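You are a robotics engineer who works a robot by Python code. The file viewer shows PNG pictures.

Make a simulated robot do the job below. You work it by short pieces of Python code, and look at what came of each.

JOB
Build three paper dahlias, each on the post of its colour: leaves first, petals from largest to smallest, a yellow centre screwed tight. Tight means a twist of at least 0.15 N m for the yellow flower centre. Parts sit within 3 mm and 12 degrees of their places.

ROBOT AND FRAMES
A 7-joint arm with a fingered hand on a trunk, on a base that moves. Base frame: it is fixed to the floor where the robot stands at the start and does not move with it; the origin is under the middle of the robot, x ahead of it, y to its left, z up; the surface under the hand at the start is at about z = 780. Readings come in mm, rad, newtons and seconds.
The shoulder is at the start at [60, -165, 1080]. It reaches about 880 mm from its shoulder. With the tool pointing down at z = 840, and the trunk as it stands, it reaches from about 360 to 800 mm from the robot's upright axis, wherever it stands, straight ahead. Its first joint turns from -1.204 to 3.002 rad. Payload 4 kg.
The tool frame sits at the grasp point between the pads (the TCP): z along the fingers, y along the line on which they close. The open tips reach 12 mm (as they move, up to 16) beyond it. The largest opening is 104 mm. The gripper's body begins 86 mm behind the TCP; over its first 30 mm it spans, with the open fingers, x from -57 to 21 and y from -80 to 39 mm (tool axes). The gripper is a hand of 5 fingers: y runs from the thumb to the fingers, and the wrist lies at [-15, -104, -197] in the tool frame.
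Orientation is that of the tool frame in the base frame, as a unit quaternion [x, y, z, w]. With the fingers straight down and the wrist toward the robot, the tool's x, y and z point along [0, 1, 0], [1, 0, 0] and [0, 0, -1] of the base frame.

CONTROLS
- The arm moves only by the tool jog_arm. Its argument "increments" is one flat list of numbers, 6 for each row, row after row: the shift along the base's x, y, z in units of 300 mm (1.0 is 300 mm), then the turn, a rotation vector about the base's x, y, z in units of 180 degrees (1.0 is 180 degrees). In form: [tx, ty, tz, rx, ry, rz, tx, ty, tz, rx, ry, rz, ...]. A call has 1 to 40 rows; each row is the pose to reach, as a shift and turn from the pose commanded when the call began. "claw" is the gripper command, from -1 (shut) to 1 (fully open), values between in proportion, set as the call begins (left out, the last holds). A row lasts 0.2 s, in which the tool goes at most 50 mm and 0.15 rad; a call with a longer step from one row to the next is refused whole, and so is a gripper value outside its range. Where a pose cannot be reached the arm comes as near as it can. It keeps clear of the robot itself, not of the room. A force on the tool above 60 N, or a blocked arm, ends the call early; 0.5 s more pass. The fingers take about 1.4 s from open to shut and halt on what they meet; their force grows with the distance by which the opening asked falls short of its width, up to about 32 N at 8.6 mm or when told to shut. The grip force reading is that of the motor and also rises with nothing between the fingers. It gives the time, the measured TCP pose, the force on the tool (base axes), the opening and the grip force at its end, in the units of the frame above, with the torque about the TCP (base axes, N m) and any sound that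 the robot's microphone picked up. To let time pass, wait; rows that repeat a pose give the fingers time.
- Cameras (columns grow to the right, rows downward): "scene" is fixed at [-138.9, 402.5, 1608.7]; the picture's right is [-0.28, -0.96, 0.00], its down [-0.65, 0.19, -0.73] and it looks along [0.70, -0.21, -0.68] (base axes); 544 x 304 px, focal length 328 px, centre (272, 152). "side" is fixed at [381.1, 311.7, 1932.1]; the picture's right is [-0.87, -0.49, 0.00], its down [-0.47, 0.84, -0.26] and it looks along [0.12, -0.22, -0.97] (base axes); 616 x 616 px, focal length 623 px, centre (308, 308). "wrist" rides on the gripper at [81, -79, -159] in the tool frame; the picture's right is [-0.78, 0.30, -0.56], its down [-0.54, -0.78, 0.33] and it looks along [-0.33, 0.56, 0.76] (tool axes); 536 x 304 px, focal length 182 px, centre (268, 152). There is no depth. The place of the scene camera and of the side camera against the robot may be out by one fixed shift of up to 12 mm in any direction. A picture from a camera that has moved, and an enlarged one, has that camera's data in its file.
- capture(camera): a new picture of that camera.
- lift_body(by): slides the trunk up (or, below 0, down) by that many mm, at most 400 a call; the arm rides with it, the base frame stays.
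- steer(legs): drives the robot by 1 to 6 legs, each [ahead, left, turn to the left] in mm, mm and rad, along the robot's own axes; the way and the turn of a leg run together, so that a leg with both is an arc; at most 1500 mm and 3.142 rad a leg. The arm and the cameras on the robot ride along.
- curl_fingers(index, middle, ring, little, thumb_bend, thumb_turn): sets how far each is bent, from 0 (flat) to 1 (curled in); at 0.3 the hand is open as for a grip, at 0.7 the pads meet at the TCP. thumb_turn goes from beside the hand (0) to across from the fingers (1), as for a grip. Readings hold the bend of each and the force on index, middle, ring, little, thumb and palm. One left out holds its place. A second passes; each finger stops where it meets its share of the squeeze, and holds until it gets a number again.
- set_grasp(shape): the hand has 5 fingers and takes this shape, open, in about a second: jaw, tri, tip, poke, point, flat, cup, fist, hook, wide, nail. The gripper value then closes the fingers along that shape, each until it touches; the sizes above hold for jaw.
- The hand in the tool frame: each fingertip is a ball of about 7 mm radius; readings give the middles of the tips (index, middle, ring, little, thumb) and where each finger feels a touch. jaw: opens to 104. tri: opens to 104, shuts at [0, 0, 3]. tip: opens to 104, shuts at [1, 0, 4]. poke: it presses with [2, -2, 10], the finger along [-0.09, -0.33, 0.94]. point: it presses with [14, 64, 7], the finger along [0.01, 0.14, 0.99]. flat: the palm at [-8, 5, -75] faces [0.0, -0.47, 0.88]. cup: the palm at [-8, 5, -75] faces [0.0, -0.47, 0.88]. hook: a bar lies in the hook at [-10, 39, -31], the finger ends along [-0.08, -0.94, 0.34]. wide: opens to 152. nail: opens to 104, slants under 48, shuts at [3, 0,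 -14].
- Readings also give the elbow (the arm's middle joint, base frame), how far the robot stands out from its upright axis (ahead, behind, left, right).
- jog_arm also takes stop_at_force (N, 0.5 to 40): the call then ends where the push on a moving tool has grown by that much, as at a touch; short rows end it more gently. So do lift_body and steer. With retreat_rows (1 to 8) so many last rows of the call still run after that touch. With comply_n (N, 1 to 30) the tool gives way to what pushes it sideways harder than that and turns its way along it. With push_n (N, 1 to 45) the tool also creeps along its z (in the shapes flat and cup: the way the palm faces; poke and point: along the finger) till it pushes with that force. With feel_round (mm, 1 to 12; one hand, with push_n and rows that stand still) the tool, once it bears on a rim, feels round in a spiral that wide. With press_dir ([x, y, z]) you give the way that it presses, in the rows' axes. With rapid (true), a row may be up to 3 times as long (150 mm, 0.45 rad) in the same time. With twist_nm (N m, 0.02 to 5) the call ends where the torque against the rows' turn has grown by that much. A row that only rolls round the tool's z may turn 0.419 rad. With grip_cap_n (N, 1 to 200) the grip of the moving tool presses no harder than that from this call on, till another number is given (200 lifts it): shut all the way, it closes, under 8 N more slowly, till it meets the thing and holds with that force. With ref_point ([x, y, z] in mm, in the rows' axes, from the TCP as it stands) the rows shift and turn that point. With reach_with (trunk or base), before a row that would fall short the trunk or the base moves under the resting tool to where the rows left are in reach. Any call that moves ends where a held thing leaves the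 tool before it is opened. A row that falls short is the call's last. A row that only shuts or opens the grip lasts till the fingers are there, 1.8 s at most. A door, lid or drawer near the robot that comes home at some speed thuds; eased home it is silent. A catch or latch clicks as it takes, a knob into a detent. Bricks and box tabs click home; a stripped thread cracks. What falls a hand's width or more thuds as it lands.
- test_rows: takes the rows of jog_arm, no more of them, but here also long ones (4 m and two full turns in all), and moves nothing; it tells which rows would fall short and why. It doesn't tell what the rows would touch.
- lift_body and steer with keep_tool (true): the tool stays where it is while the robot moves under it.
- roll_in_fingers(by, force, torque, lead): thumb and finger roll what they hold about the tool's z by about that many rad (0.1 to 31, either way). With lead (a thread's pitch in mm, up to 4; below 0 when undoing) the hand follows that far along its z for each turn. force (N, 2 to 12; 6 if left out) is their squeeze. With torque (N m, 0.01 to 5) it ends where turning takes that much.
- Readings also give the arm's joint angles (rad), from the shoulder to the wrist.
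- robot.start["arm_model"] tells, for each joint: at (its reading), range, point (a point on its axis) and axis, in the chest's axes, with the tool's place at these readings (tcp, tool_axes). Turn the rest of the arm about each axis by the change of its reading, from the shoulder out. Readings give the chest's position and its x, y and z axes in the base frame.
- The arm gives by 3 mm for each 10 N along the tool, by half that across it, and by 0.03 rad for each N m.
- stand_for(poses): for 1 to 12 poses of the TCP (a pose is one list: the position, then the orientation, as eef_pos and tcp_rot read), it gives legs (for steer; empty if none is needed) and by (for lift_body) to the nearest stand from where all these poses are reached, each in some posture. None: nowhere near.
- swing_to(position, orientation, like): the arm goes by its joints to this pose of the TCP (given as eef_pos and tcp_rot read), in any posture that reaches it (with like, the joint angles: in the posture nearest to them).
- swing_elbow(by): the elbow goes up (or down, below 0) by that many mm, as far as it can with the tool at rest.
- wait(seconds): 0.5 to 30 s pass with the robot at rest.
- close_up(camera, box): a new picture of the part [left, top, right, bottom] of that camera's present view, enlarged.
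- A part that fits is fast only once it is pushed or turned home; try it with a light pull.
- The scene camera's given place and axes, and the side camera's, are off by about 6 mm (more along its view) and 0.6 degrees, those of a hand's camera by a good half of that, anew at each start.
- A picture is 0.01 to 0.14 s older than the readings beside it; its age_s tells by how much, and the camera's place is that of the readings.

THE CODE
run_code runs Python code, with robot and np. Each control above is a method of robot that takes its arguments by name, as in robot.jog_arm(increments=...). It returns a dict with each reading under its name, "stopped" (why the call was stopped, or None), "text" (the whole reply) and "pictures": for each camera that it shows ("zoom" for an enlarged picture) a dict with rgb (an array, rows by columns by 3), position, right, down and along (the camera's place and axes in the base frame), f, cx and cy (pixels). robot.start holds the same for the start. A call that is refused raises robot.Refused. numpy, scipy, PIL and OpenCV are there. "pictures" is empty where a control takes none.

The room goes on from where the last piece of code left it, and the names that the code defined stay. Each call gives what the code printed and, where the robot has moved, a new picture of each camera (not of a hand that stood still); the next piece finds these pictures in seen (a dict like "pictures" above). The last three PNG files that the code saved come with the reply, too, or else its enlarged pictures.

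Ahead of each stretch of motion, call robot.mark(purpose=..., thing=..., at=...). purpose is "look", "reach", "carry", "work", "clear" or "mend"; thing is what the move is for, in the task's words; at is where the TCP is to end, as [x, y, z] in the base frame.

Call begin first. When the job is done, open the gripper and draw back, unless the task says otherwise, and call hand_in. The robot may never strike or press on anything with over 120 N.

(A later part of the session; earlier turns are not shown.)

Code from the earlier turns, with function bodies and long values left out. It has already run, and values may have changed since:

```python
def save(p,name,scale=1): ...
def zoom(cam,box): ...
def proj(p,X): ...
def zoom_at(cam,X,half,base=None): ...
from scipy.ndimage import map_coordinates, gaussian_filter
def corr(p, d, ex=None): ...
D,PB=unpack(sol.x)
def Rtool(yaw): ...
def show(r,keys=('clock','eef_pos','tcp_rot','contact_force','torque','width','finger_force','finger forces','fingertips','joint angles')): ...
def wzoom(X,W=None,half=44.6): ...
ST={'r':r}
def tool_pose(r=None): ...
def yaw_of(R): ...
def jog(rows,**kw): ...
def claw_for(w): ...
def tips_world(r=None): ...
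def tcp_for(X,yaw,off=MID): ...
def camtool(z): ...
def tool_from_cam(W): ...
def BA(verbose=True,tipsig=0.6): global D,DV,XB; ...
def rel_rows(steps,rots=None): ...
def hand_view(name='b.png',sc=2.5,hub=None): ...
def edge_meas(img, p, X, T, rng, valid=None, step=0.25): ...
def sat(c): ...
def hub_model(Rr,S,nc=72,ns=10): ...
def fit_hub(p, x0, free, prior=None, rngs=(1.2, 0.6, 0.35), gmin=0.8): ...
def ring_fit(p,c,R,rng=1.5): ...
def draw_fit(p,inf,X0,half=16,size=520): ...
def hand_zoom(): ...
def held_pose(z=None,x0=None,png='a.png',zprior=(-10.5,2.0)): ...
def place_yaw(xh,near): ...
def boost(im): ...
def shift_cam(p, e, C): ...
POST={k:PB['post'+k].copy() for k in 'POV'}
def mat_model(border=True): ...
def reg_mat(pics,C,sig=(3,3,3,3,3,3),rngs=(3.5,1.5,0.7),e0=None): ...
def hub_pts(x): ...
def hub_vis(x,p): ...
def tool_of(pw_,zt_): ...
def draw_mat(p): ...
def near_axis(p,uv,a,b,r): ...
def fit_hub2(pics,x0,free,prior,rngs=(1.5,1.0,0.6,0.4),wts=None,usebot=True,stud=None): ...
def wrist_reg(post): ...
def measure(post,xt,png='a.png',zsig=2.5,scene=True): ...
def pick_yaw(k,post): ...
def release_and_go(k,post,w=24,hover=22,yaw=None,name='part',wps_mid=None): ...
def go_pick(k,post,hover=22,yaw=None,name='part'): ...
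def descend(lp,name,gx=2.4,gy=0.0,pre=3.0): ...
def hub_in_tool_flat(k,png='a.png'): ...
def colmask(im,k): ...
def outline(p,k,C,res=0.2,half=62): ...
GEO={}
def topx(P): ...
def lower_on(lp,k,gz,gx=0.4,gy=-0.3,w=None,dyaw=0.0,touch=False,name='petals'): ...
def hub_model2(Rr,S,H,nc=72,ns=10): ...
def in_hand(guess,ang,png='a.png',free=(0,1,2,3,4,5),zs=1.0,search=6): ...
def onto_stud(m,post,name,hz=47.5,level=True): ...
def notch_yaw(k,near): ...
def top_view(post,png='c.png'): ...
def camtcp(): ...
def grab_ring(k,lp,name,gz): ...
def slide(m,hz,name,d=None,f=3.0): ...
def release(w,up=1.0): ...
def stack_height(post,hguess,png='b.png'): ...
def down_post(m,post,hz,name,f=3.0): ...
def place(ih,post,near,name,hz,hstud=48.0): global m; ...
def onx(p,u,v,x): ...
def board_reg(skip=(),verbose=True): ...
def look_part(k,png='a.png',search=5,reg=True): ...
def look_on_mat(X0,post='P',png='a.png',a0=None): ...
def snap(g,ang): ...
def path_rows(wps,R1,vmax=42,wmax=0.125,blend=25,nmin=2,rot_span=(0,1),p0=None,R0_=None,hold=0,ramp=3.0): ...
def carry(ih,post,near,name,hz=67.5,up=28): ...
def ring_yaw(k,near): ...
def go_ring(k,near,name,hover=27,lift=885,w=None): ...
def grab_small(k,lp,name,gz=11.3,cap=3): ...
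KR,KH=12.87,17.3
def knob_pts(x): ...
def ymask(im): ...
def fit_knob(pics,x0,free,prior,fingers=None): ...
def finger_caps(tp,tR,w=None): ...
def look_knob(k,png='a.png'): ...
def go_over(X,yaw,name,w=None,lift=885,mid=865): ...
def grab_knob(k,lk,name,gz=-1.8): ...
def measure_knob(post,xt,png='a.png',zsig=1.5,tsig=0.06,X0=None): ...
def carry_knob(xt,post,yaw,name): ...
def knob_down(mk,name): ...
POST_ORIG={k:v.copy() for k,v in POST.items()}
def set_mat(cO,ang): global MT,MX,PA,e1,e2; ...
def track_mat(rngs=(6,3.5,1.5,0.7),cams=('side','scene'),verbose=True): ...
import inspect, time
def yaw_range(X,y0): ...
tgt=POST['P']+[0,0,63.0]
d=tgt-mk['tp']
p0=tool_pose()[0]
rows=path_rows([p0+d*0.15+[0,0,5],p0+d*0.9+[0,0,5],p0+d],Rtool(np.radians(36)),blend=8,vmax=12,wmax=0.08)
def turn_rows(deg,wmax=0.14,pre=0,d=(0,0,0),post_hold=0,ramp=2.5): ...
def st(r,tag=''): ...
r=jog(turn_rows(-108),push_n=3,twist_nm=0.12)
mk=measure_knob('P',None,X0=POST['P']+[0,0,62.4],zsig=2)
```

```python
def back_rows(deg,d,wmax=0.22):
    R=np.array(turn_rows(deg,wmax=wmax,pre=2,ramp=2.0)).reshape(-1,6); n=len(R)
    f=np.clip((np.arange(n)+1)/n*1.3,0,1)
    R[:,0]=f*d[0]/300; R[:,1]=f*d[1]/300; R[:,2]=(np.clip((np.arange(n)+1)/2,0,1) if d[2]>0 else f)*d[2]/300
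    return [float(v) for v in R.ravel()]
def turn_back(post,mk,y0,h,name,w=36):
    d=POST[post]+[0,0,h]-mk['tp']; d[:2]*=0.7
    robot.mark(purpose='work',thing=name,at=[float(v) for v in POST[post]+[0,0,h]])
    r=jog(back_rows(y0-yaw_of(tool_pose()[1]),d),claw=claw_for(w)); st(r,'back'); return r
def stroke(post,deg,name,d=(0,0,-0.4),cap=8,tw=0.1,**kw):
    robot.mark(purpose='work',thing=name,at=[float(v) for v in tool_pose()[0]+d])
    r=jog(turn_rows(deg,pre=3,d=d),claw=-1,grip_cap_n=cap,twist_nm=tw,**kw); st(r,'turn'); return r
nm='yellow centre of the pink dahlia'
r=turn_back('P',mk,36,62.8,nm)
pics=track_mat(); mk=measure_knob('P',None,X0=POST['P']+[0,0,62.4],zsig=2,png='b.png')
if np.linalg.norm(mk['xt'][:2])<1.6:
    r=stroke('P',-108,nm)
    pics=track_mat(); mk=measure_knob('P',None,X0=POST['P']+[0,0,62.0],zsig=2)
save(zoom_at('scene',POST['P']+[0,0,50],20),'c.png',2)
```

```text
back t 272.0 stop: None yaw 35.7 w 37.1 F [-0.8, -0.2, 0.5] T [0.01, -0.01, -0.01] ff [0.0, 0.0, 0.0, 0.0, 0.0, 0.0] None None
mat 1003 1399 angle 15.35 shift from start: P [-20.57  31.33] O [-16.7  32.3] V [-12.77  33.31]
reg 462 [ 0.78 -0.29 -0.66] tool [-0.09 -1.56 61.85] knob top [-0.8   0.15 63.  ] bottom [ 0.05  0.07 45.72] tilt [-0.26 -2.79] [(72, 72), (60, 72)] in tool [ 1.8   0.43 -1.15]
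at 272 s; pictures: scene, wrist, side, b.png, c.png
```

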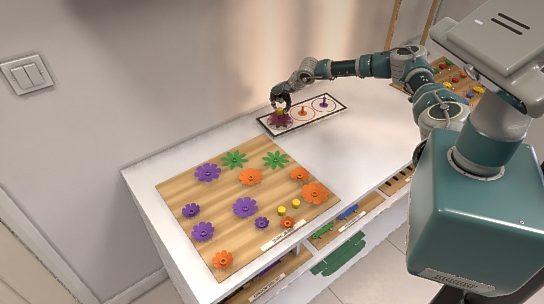

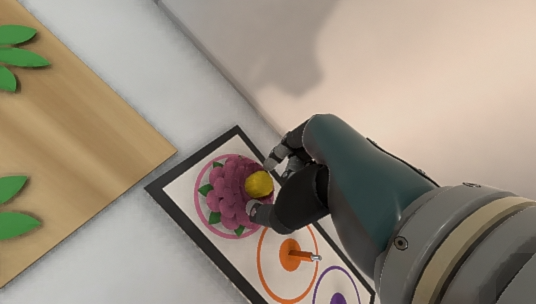

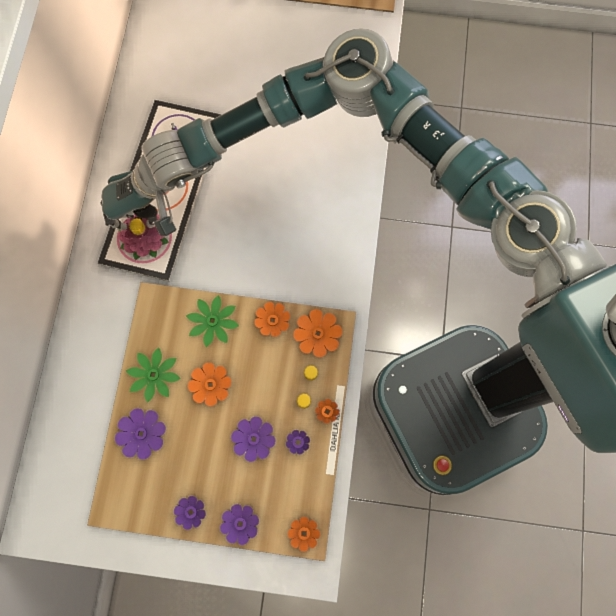

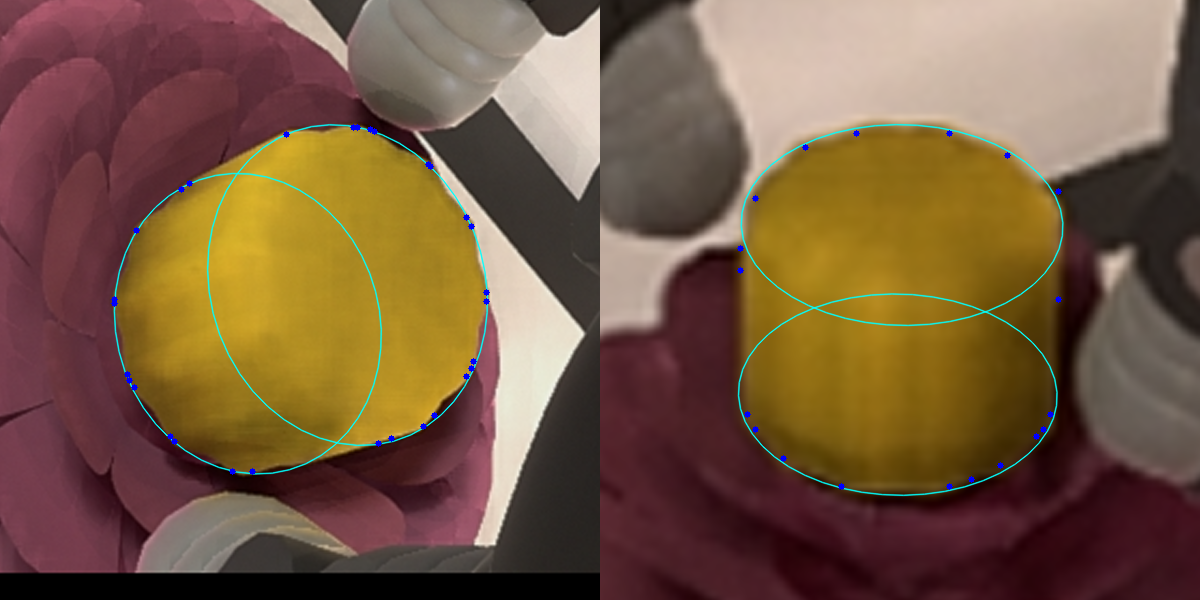

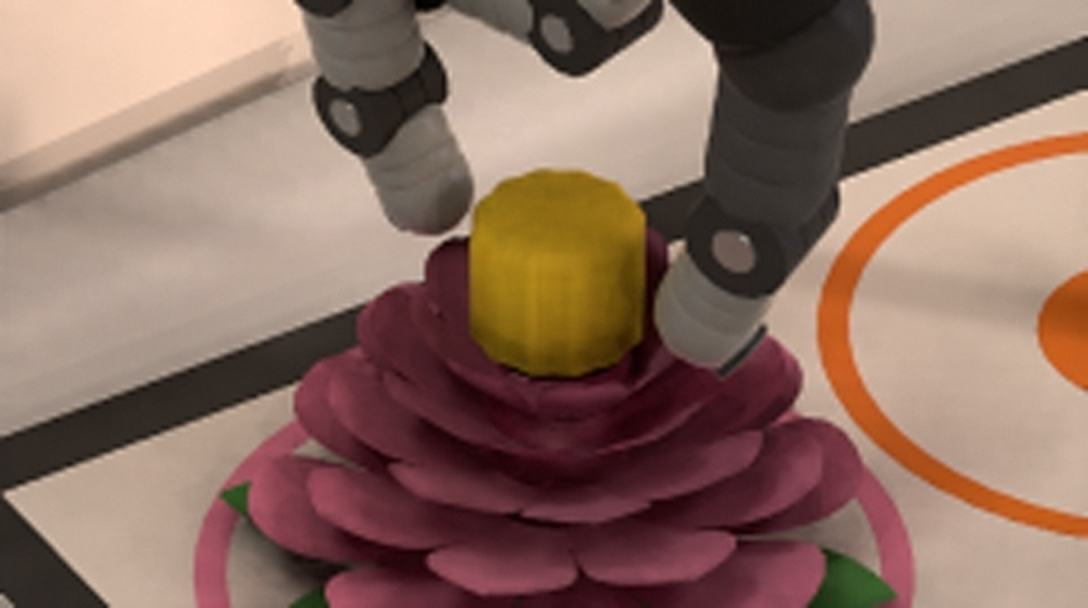

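```python
def knob_h(post,h0=61.5):
    zs_=zoom_at('scene',POST[post]+[0,0,38],40); pc=corr(zs_,D['scene'])
    es,i2=reg_mat([pc],POST[post],sig=(2,2,2,.01,.01,.01)); 
    es,i2=reg_mat([pc],POST[post],sig=(3,3,.001,.01,.01,.01),e0=[es[0],es[1],0,0,0,0]); ps=shift_cam(pc,es,POST[post])
    img=gaussian_filter(ps['rgb'].astype(float),(0.7,0.7,0)); Y=np.minimum(img[...,0],img[...,1]*1.4)-img[...,2]*1.6
    a0=np.arctan2(*(POST[post]-ps['position'])[[1,0]]); out=[]
    for base,hh in ((a0,h0),(a0+np.pi,h0-KH)):
        hs=[]
        for th in base+np.radians(np.arange(-30,31,3)):
            t=np.linspace(-6,6,121); X=POST[post]+np.c_[KR*np.cos(th)+0*t,KR*np.sin(th)+0*t,hh+t]; uv=proj(ps,X)-0.5
            v=map_coordinates(Y,[uv[:,1],uv[:,0]],order=1); g=np.gradient(gaussian_filter(v,3)); g=-g if base==a0 else g
            hs.append(hh+t[g.argmax()])
        out.append(np.median(hs))
    return np.round(out,2)
from scipy.ndimage import map_coordinates
def stroke(post,mk,deg,name,dz=-0.3,cap=8,tw=0.1,**kw):
    ref=POST[post]-mk['tp']; ref[2]=0
    robot.mark(purpose='work',thing=name,at=[float(v) for v in tool_pose()[0]+[0,0,dz]])
    r=jog(turn_rows(deg,pre=3,d=(0,0,dz)),claw=-1,grip_cap_n=cap,twist_nm=tw,ref_point=[float(v) for v in ref],**kw); st(r,'turn'); return r
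def tool_over(post):
    pw,tp,tR,ew,i1=wrist_reg(post); print('  tool',tp-POST[post],i1['n']); return dict(tp=tp,tR=tR,n=i1['n'])
print('h',knob_h('P',63))
r=stroke('P',mk,-108,nm,dz=0.0)
pics=track_mat(); mk=tool_over('P'); print('h',knob_h('P',63))
save(zoom_at('scene',POST['P']+[0,0,50],20),'b.png',2)
if not r['stopped']:
    r=turn_back('P',mk,36,63.5,nm)
    pics=track_mat(); mk=measure_knob('P',None,X0=POST['P']+[0,0,62.4],zsig=2,png='a.png'); print('h',knob_h('P',63))
save(zoom_at('scene',POST['P']+[0,0,50],20),'c.png',2)
```

```text
h [63.  45.1]
turn t 274.9 stop: stopped in row 9: the torque grew by the amount asked; the commanded pose is now the measured one yaw 17.2 w 23.4 F [0.3, -1.2, 0.2] T [0.03, -0.02, 0.0] ff [10.4, 0.0, 0.1, 0.0, 9.1, 0.0] [[2.7, 17.6, 11.6], None, None, None, [-0.2, -19.8, 7.5]] None
mat 1118 1566 angle 15.44 shift from start: P [-22.97  33.55] O [-18.92  34.57] V [-14.83  35.62]
  tool [ 1.43 -3.68 60.97] 455
h [63.  45.1]
at 275 s; pictures: scene, wrist, side, b.png, c.png
```

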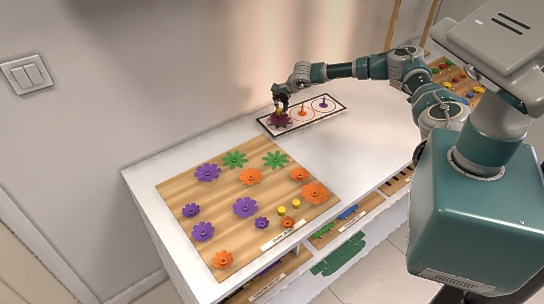

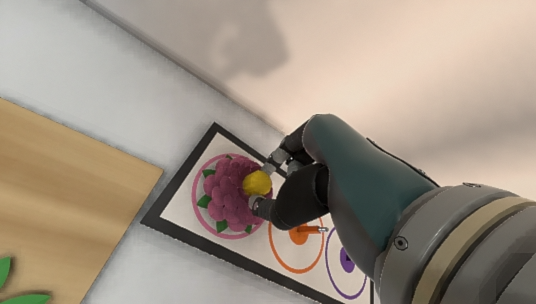

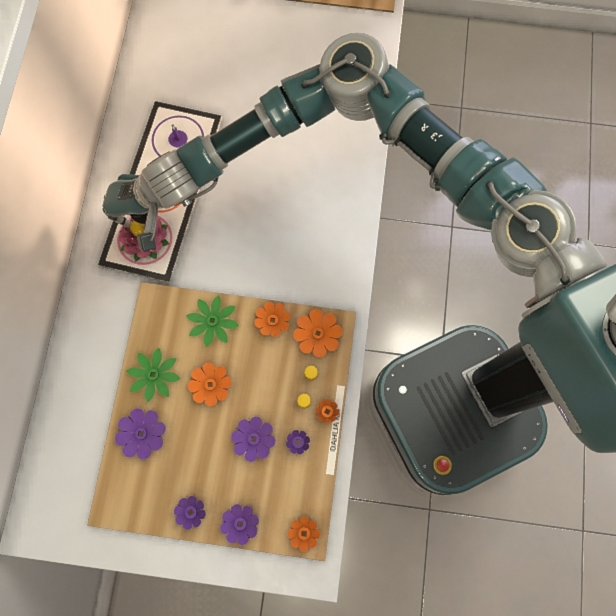

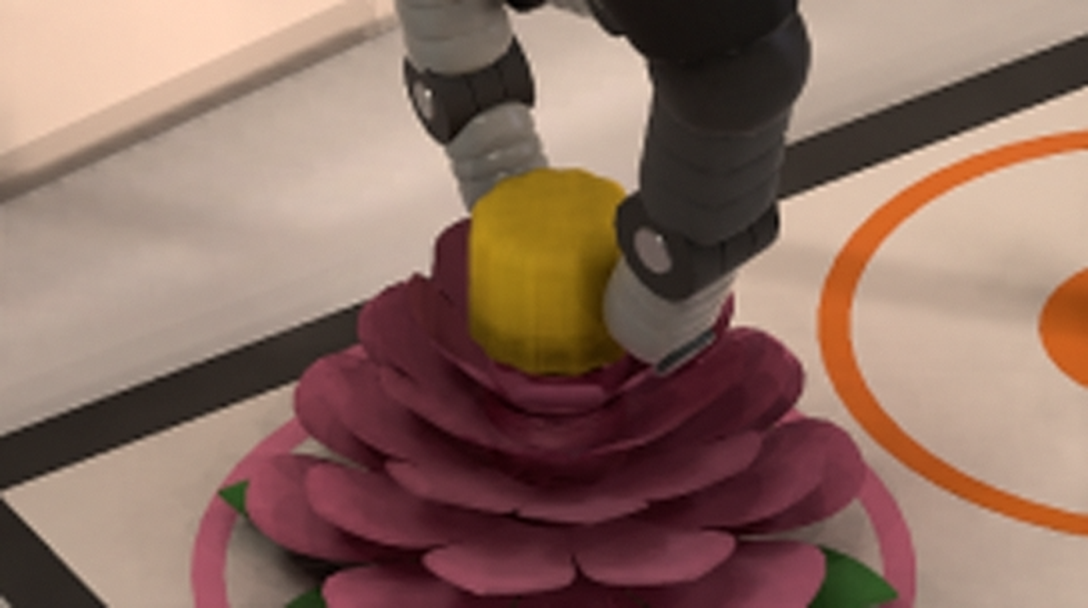

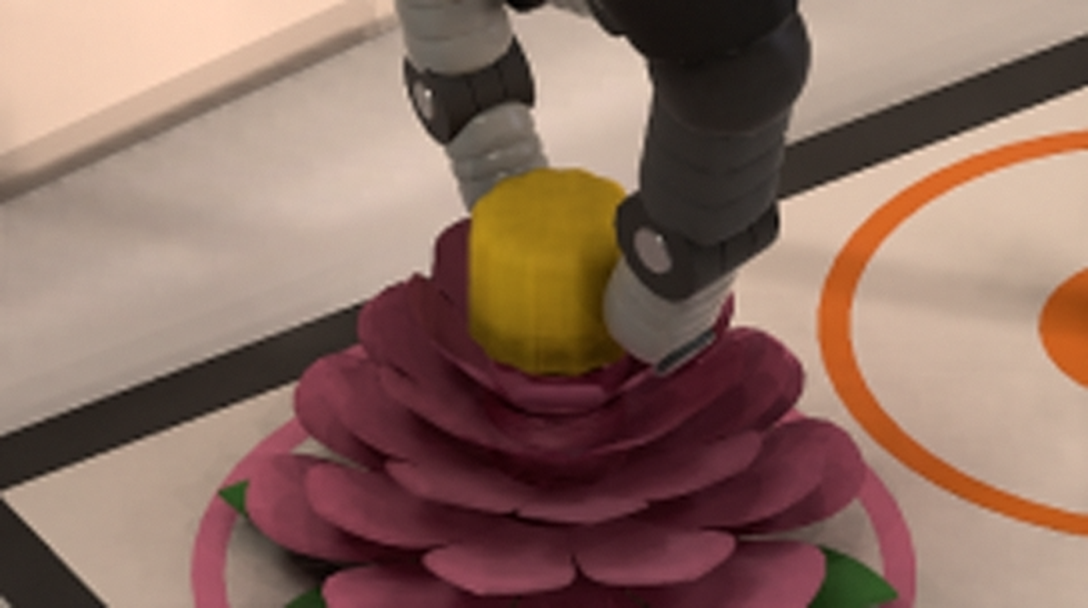

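```python
print(ST['r']['text'])
mk=measure_knob('P',None,X0=POST['P']+[0,0,62.8],zsig=2,png='a.png')
save(boost(wzoom(POST['P']+[0,0,50])['rgb']),'b.png',2)
save(boost(zoom_at('scene',POST['P']+[0,0,50],12)['rgb']),'c.png',2)
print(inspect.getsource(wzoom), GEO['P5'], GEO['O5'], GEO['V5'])
```

```text
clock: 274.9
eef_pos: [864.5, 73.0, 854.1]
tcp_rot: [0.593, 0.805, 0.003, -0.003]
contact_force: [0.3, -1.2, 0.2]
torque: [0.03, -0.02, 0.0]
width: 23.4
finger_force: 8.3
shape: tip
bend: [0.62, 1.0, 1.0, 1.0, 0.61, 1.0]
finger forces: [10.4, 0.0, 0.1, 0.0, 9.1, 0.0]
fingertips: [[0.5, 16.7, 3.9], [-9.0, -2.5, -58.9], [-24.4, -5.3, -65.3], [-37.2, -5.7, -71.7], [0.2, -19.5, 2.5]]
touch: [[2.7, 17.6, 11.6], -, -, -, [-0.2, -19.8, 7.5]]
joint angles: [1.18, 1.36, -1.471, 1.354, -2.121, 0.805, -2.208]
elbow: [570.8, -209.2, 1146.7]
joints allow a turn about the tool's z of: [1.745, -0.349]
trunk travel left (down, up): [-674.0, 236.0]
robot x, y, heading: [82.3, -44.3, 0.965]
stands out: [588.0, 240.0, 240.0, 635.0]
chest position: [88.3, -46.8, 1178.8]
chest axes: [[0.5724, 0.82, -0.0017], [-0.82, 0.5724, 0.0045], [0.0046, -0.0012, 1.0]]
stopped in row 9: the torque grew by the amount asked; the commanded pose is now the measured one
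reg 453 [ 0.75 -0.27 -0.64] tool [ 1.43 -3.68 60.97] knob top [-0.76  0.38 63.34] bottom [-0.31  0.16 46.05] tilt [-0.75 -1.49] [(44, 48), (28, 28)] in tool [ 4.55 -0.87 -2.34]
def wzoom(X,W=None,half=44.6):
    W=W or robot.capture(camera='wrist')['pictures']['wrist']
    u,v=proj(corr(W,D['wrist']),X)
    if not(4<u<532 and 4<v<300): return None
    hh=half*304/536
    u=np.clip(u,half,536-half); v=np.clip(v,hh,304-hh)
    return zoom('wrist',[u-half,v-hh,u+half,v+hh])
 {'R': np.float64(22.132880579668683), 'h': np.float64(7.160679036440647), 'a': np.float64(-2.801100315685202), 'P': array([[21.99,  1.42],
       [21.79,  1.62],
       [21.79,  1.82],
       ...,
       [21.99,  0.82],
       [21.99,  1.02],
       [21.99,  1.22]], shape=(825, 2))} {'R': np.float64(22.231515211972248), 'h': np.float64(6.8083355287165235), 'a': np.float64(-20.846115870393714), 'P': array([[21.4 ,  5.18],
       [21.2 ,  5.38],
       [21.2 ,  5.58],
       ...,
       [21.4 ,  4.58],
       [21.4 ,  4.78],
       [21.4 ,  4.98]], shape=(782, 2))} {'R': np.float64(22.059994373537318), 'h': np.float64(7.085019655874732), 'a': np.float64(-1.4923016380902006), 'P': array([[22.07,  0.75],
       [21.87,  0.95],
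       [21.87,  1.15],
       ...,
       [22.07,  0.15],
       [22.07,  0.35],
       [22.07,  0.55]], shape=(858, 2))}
at 275 s; pictures: a.png, b.png, c.png
```

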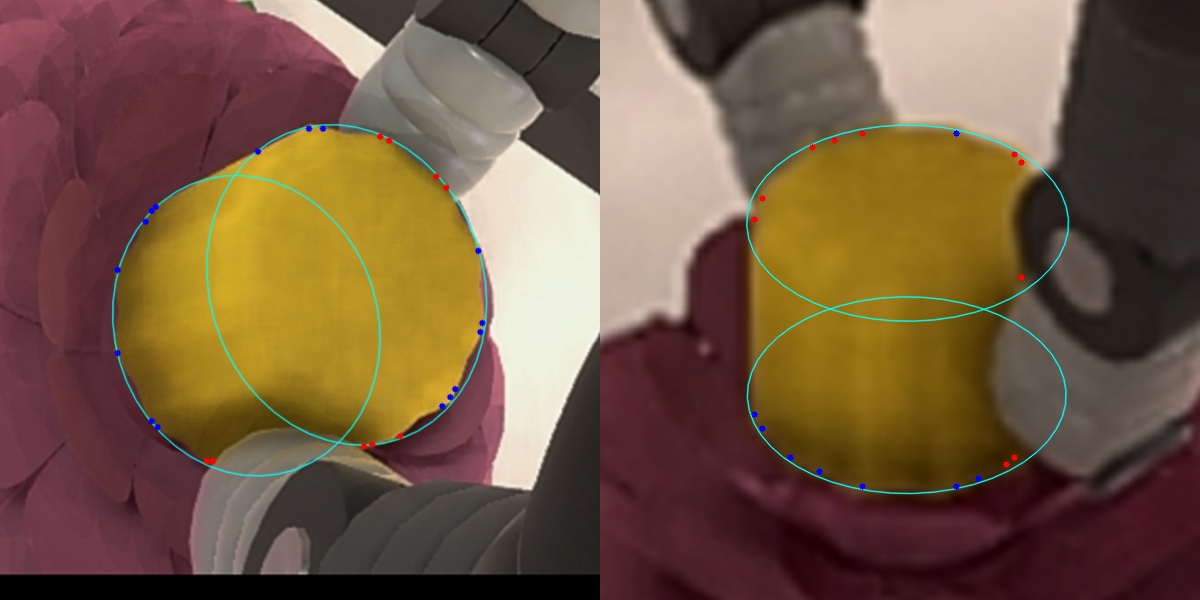

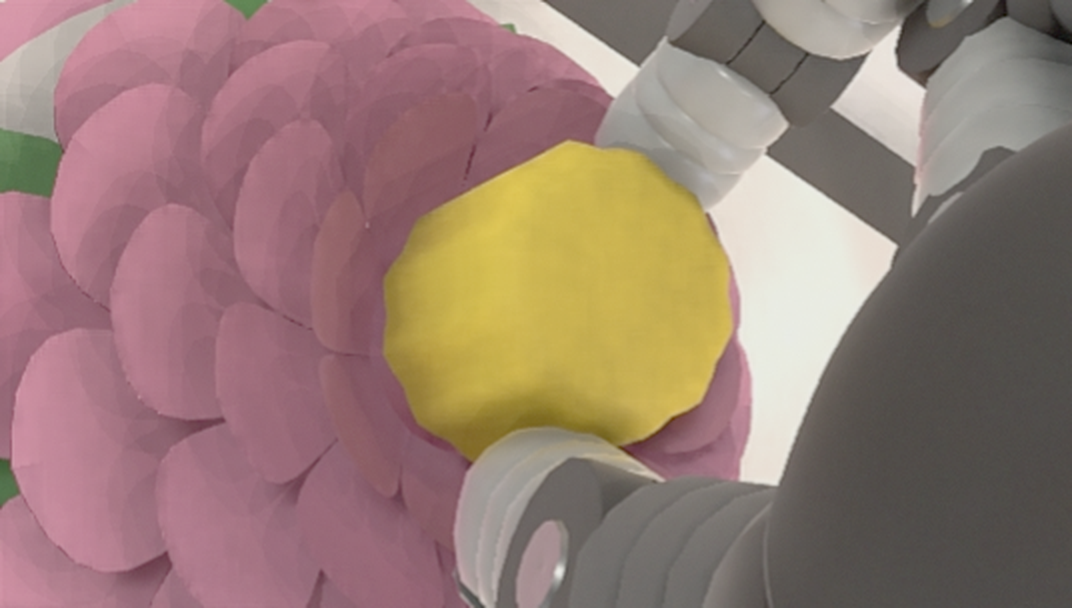

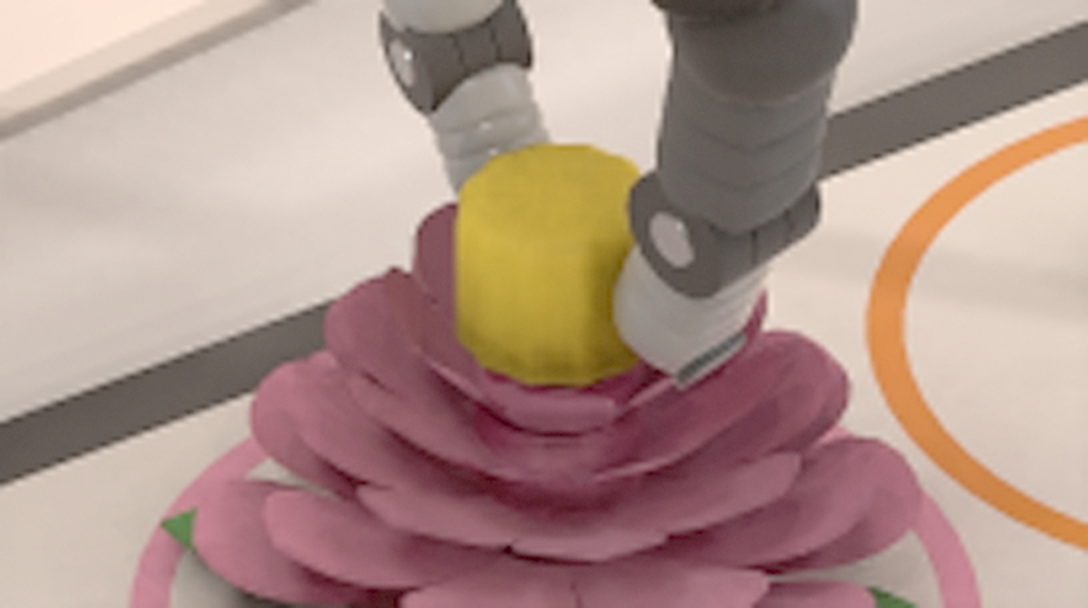

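```python
robot.mark(purpose='mend',thing=nm,at=[float(v) for v in POST['P']+[0,0,65]])
r=jog(rel_rows([[0,0,2],[0,0,4],[0,0,4]]),claw=claw_for(38)); st(r,'open')
r=robot.set_grasp(shape='tri'); ST['r']=r; st(r,'tri'); print(r['fingertips'])
pics=track_mat(); mk=tool_over('P')
tgt=tcp_for(POST['P']+[0,0,63.8],34,[-2,0,0]); d=tgt-mk['tp']
n=4; s=np.array([.25,.65,.92,1,1,1])
r=jog(rel_rows(s[:,None]*d,np.c_[0*s,0*s,s*np.radians(34-yaw_of(tool_pose()[1]))]),claw=claw_for(38)); st(r,'over'); print(r['fingertips'])
mk=measure_knob('P',None,X0=POST['P']+[0,0,62.8],zsig=2,png='a.png'); print(knob_h('P',63))
save(zoom_at('scene',POST['P']+[0,0,50],20),'c.png',2)
```

```text
open t 276.0 stop: None yaw 17.2 w 40.0 F [0.3, 0.1, -0.1] T [-0.02, 0.01, -0.03] ff [0.0, 0.0, 0.1, 0.0, 0.0, 0.0] None None
tri t 276.9 stop: None yaw 17.2 w 100.0 F [-0.1, -0.1, 0.6] T [0.0, -0.02, 0.02] ff [0.1, 0.0, 0.0, 0.0, 0.1, 0.0] None None
[[8.0, 58.9, 3.2], [-8.8, 52.6, 3.8], [-24.7, -7.2, -54.8], [-37.1, -7.9, -62.0], [0.3, -58.7, 2.2]]
mat 1081 1531 angle 15.3 shift from start: P [-22.35  33.98] O [-18.57  34.92] V [-14.75  35.91]
  tool [ 1.38 -3.25 64.18] 408
over t 278.6 stop: None yaw 33.9 w 38.3 F [-0.8, -0.8, 0.1] T [-0.01, -0.01, 0.03] ff [0.0, 0.0, 0.1, 0.0, 0.0, 0.0] None None
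[[9.4, 26.0, 4.3], [-9.1, 26.2, 3.3], [-24.7, -7.2, -54.8], [-35.8, -8.0, -61.9], [-0.5, -26.6, 2.6]]
reg 464 [ 0.75 -0.28 -0.69] tool [-1.57  0.93 64.42] knob top [-0.96  0.16 62.89] bottom [ 0.22 -0.05 45.63] tilt [-0.71 -3.91] [(65, 65), (45, 62)] in tool [-0.98  0.07  1.53]
[63. 45.]
at 279 s; pictures: scene, wrist, side, a.png, c.png
```

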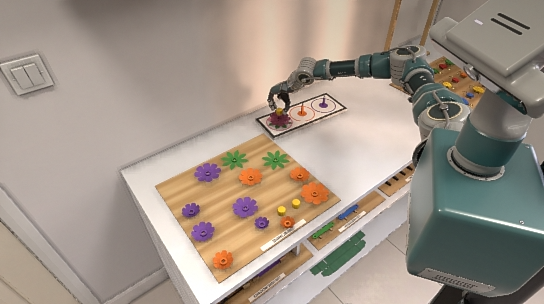

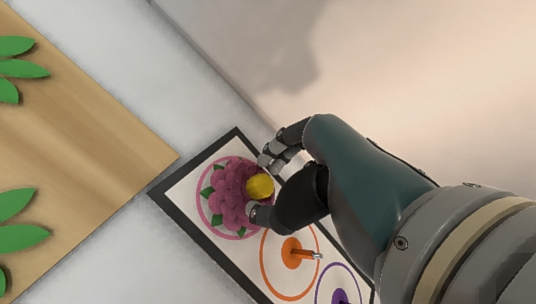

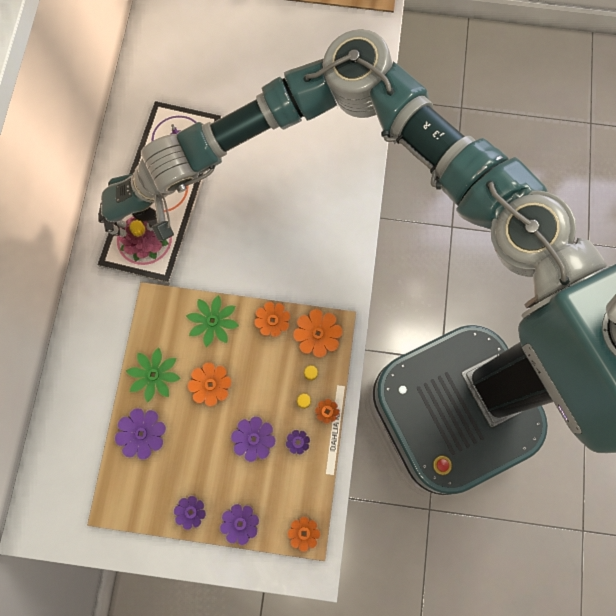

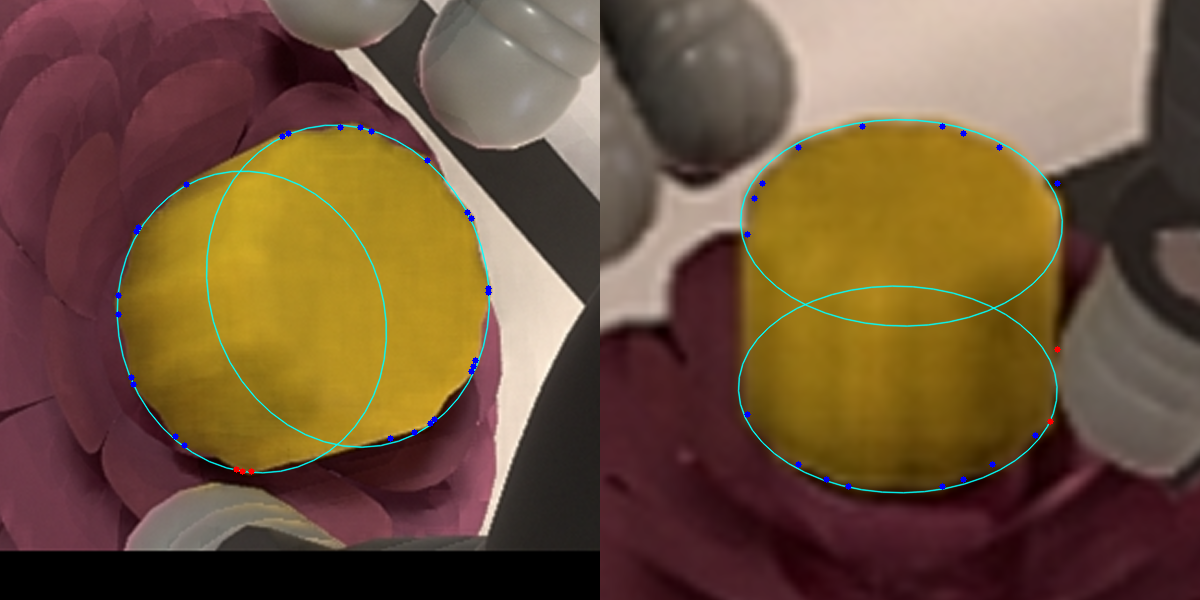

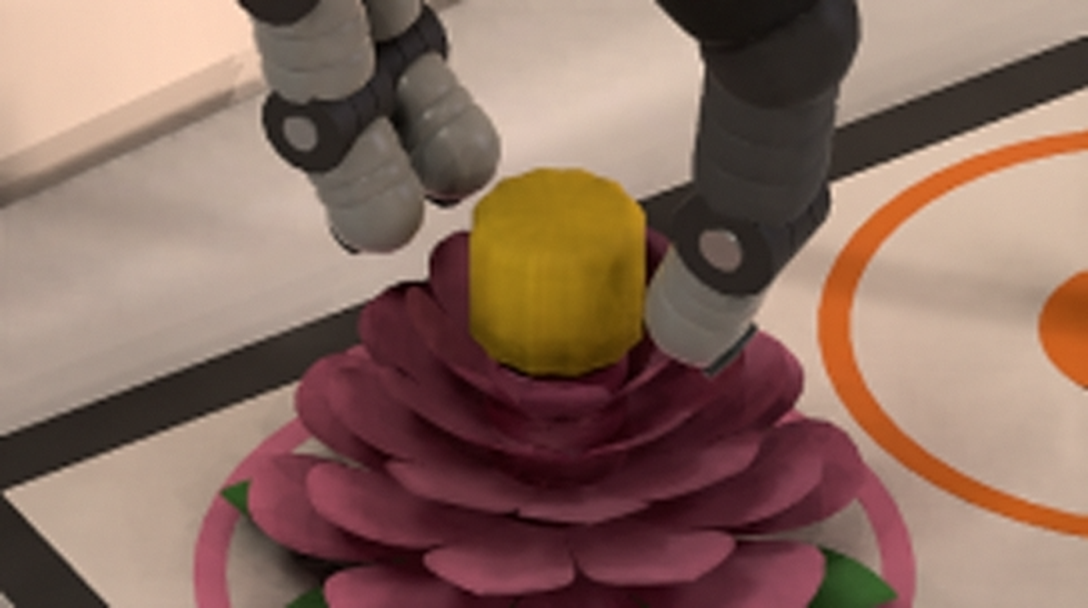

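```python
d=POST['P']+[0,0,63.6]-mk['tp']; d[:2]*=0.8
robot.mark(purpose='work',thing=nm,at=[float(v) for v in POST['P']+[0,0,63.6]])
r=jog(rel_rows([d,d,d]),claw=-1,grip_cap_n=8); st(r,'shut'); print(r['fingertips'])
pics=track_mat(); mk=measure_knob('P',None,X0=POST['P']+[0,0,62.8],zsig=2,png='a.png'); print(knob_h('P',63))
save(zoom_at('scene',POST['P']+[0,0,50],20),'c.png',2)
```

```text
shut t 279.7 stop: None yaw 33.9 w 19.8 F [-0.2, 0.9, -0.2] T [0.01, -0.02, 0.03] ff [1.8, 0.6, 0.0, 0.1, 2.2, 0.1] [[6.6, 9.6, 4.6], [-6.1, 10.5, 4.6], None, None, [1.0, -13.9, 4.6]] None
[[9.1, 14.6, 3.6], [-8.6, 15.8, 4.1], [-24.7, -7.2, -54.8], [-35.8, -8.0, -61.9], [0.1, -19.9, 3.8]]
mat 1020 1427 angle 15.41 shift from start: P [-22.89  33.78] O [-18.89  34.78] V [-14.85  35.82]
reg 485 [ 0.72 -0.28 -0.68] tool [-0.33  0.93 64.59] knob top [-1.    0.44 63.03] bottom [ 0.15 -0.03 45.78] tilt [-1.56 -3.83] [(39, 39), (34, 36)] in tool [-0.03 -0.83  1.56]
[63.2 45. ]
at 280 s; pictures: scene, wrist, side, a.png, c.png
```

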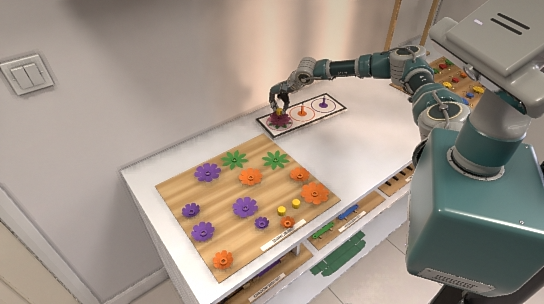

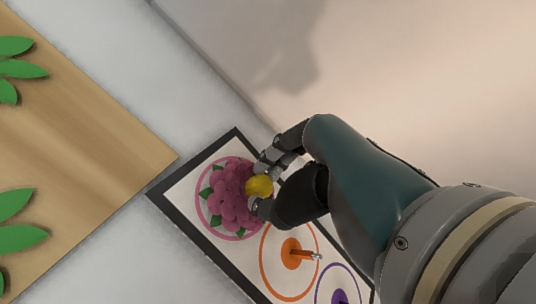

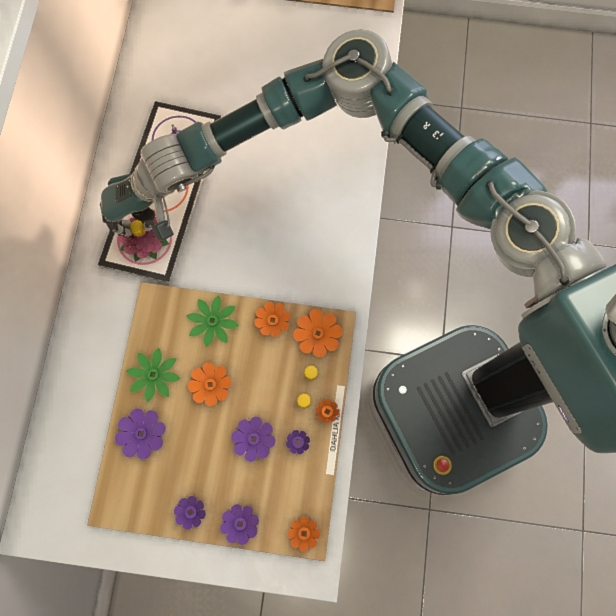

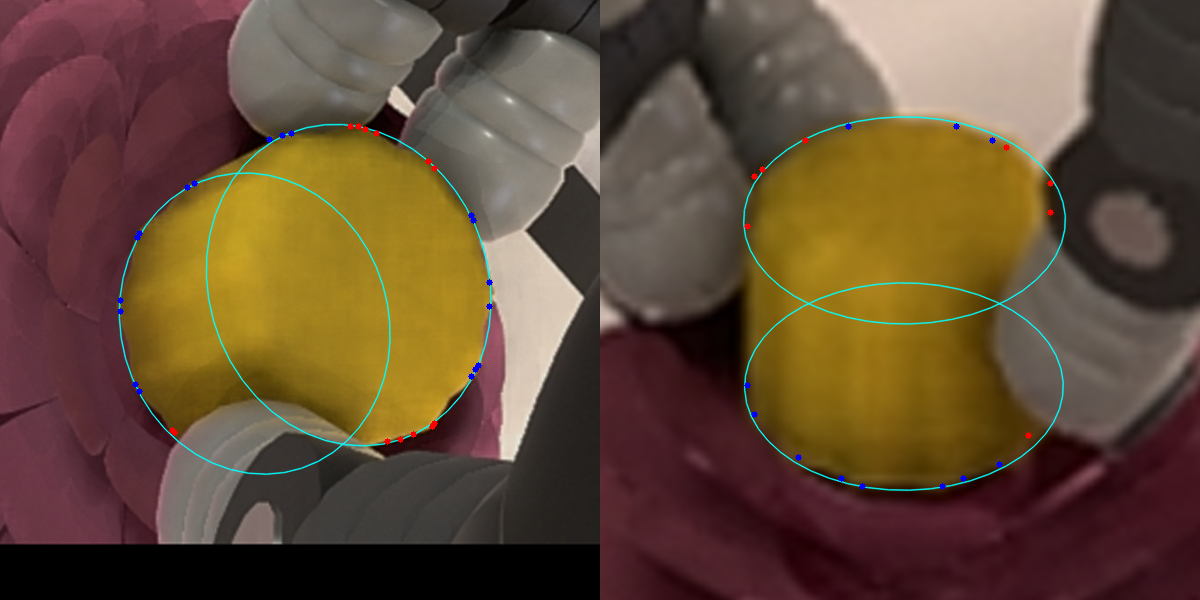

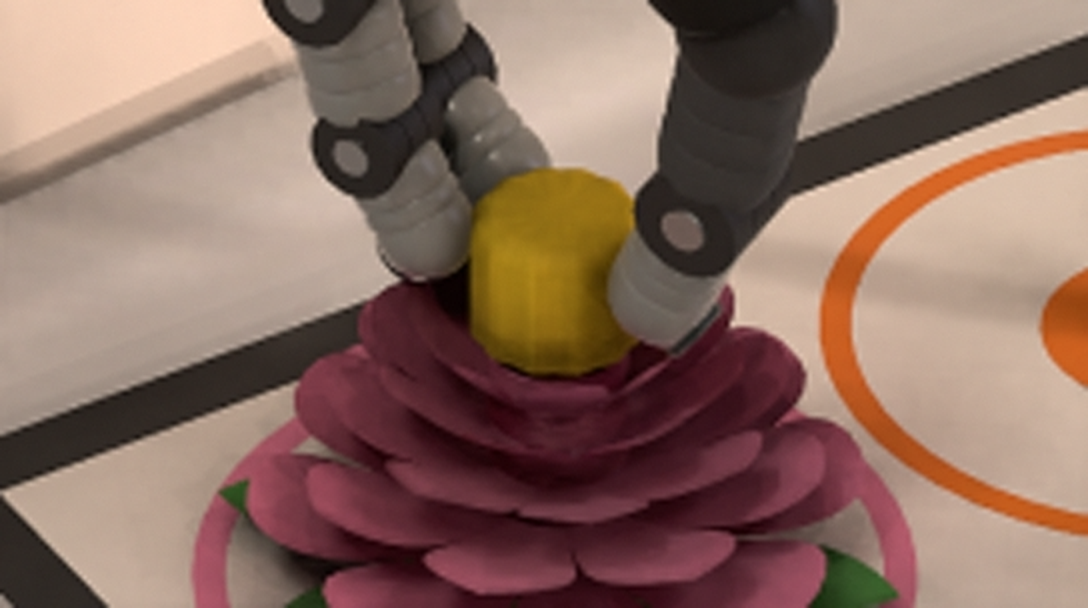

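```python
robot.mark(purpose='work',thing=nm,at=[float(v) for v in POST['P']+[0,0,63]])
r=jog(turn_rows(-108,pre=1),push_n=2,twist_nm=0.1); st(r,'turn'); print(r['fingertips'])
pics=track_mat(); mk=measure_knob('P',None,X0=POST['P']+[0,0,62.5],zsig=2,png='a.png'); print(knob_h('P',63))
save(zoom_at('scene',POST['P']+[0,0,50],20),'b.png',2)
if not r['stopped']:
    r=turn_back('P',mk,36,64.2,nm,w=33)
    pics=track_mat(); mk=measure_knob('P',None,X0=POST['P']+[0,0,62.4],zsig=2,png='a.png'); print('h',knob_h('P',63))
    save(zoom_at('scene',POST['P']+[0,0,50],20),'c.png',2)
```

```text
turn t 283.4 stop: None yaw -74.0 w 20.0 F [0.1, -1.2, 2.0] T [0.01, 0.04, -0.01] ff [5.2, 4.3, 0.0, 0.1, 6.9, 0.0] [[6.1, 11.0, 3.7], [-6.9, 10.4, 3.2], None, None, [0.0, -12.9, 2.9]] None
[[9.1, 14.6, 3.6], [-7.6, 15.5, 3.1], [-24.4, -4.3, -64.6], [-36.8, -5.9, -69.8], [-0.1, -17.9, 2.1]]
mat 1230 1548 angle 15.3 shift from start: P [-22.72  34.9 ] O [-18.96  35.84] V [-15.14  36.82]
reg 268 [ 0.68 -0.29 -0.6 ] tool [ 0.43  1.36 63.25] knob top [-0.14  0.53 62.49] bottom [ 0.13 -0.59 45.23] tilt [-3.71 -0.88] [(36, 42), (34, 54)] in tool [-0.78  0.64  0.76]
[62.9 44.7]
back t 287.5 stop: None yaw 35.5 w 34.0 F [-0.8, -0.3, -0.1] T [-0.04, 0.02, 0.02] ff [0.0, 0.0, 0.0, 0.0, 0.0, 0.1] None None
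mat 1011 1396 angle 15.28 shift from start: P [-22.76  34.98] O [-19.02  35.91] V [-15.24  36.88]
reg 457 [ 0.72 -0.32 -0.65] tool [ 0.47 -0.78 64.04] knob top [-0.63  0.08 62.58] bottom [ 0.07  0.06 45.3 ] tilt [-0.06 -2.32] [(60, 60), (64, 66)] in tool [ 1.33 -0.4   1.47]
h [62.8 44.7]
at 287 s; pictures: scene, wrist, side, b.png, a.png, c.png
```

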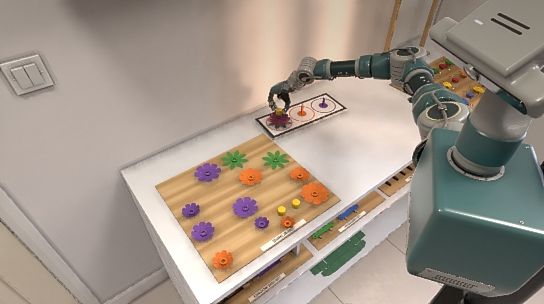

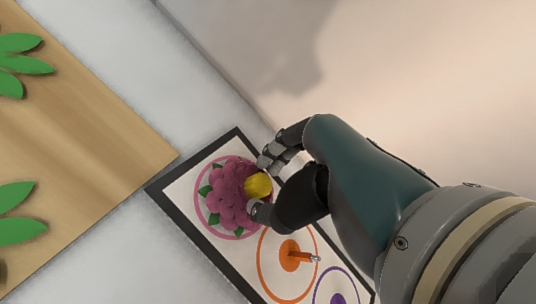

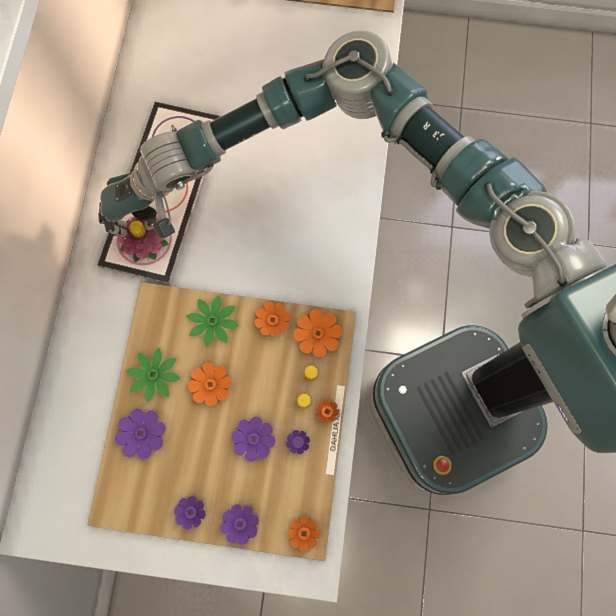

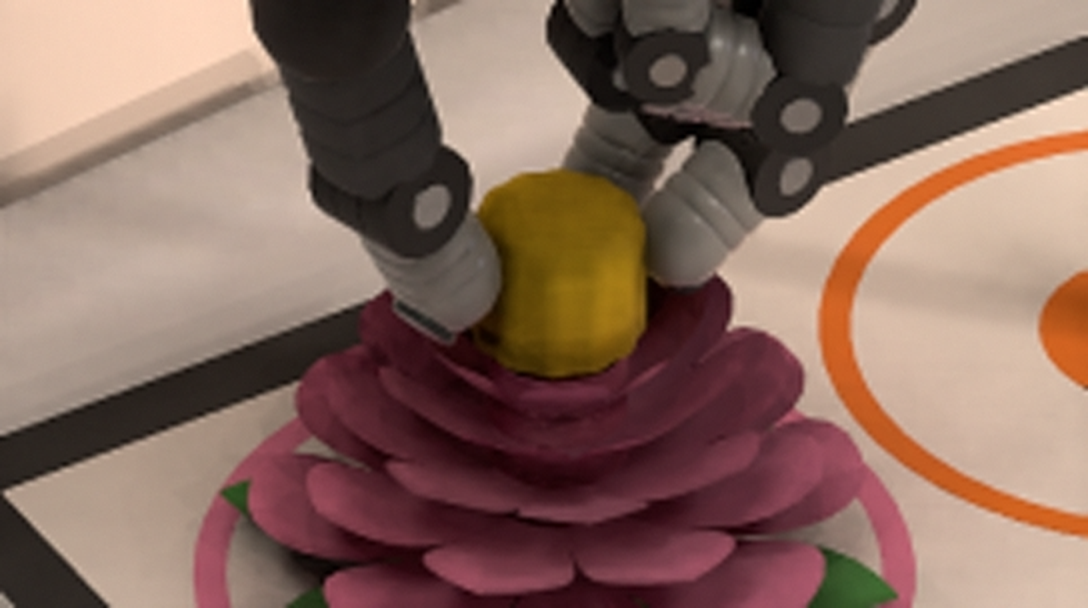

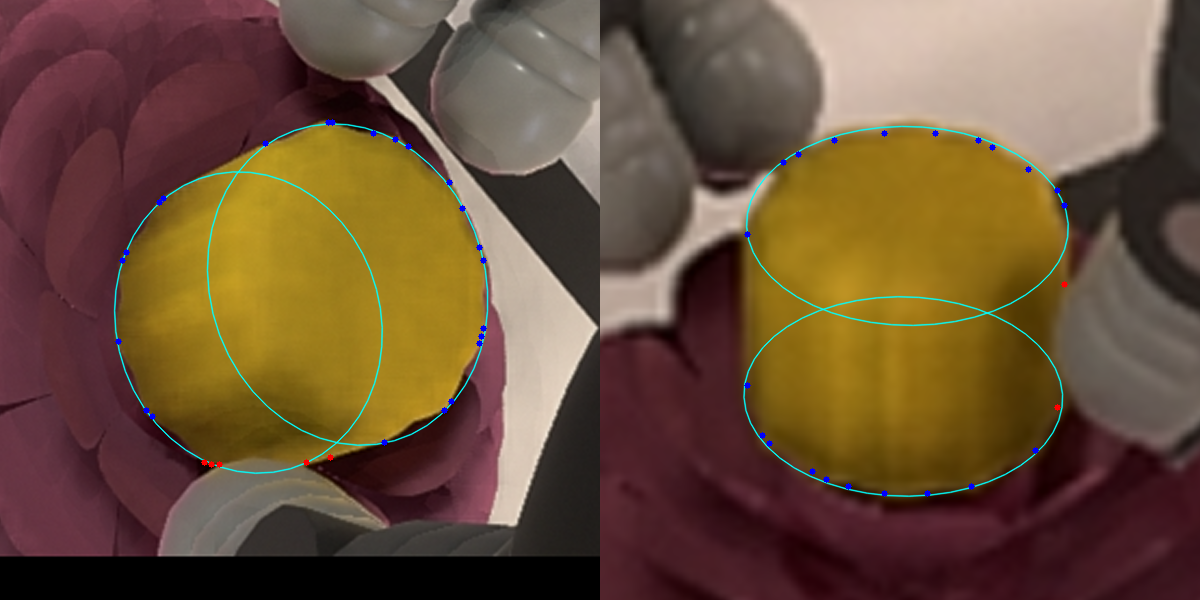

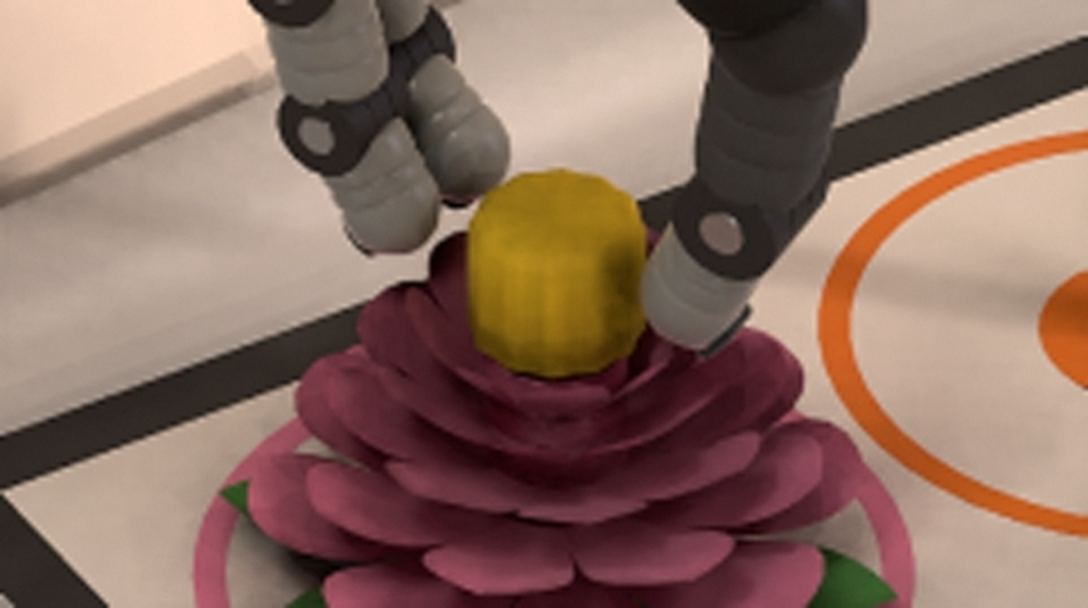

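```python
dd=(POST_ORIG['P']-POST['P'])*0.95; dd[2]=-0.3
rows=turn_rows(-102,pre=4,d=dd,wmax=0.12)
print(robot.test_rows(increments=rows)['text'][:120])
robot.mark(purpose='mend',thing='mat with the posts, back to its place, while screwing the yellow centre',at=[float(v) for v in POST['P']+dd+[0,0,63.5]])
r=jog(rows,claw=-1,grip_cap_n=10,twist_nm=0.15); st(r,'turn'); print(r['fingertips'],r['eef_pos'],r['joint angles'])
zs=corr(zoom('side',[85,80,285,280]),D['side']); save(zs,'b.png',1.5)
```

```text
every row is in reach
fingertips at the last pose, as now bent (base frame): [[901.0, 26.0, 852.0], [886.0, 20.0, 852.0]
turn t 293.4 stop: None yaw -66.0 w 17.8 F [0.1, 0.9, 0.7] T [0.01, -0.01, 0.01] ff [6.3, 4.1, 0.0, 0.1, 10.0, 0.1] [[6.0, 11.3, 4.7], [-5.5, 8.8, 3.7], None, None, [-0.3, -13.8, 3.1]] None
[[8.2, 15.2, 3.7], [-9.0, 13.4, 4.0], [-24.6, -4.2, -66.2], [-36.5, -5.1, -70.2], [0.3, -19.2, 2.8]] [884.6, 44.8, 856.4] [1.255, 0.956, -1.386, 0.801, -2.25, 1.641, -1.157]
at 293 s; pictures: scene, wrist, side, b.png
```

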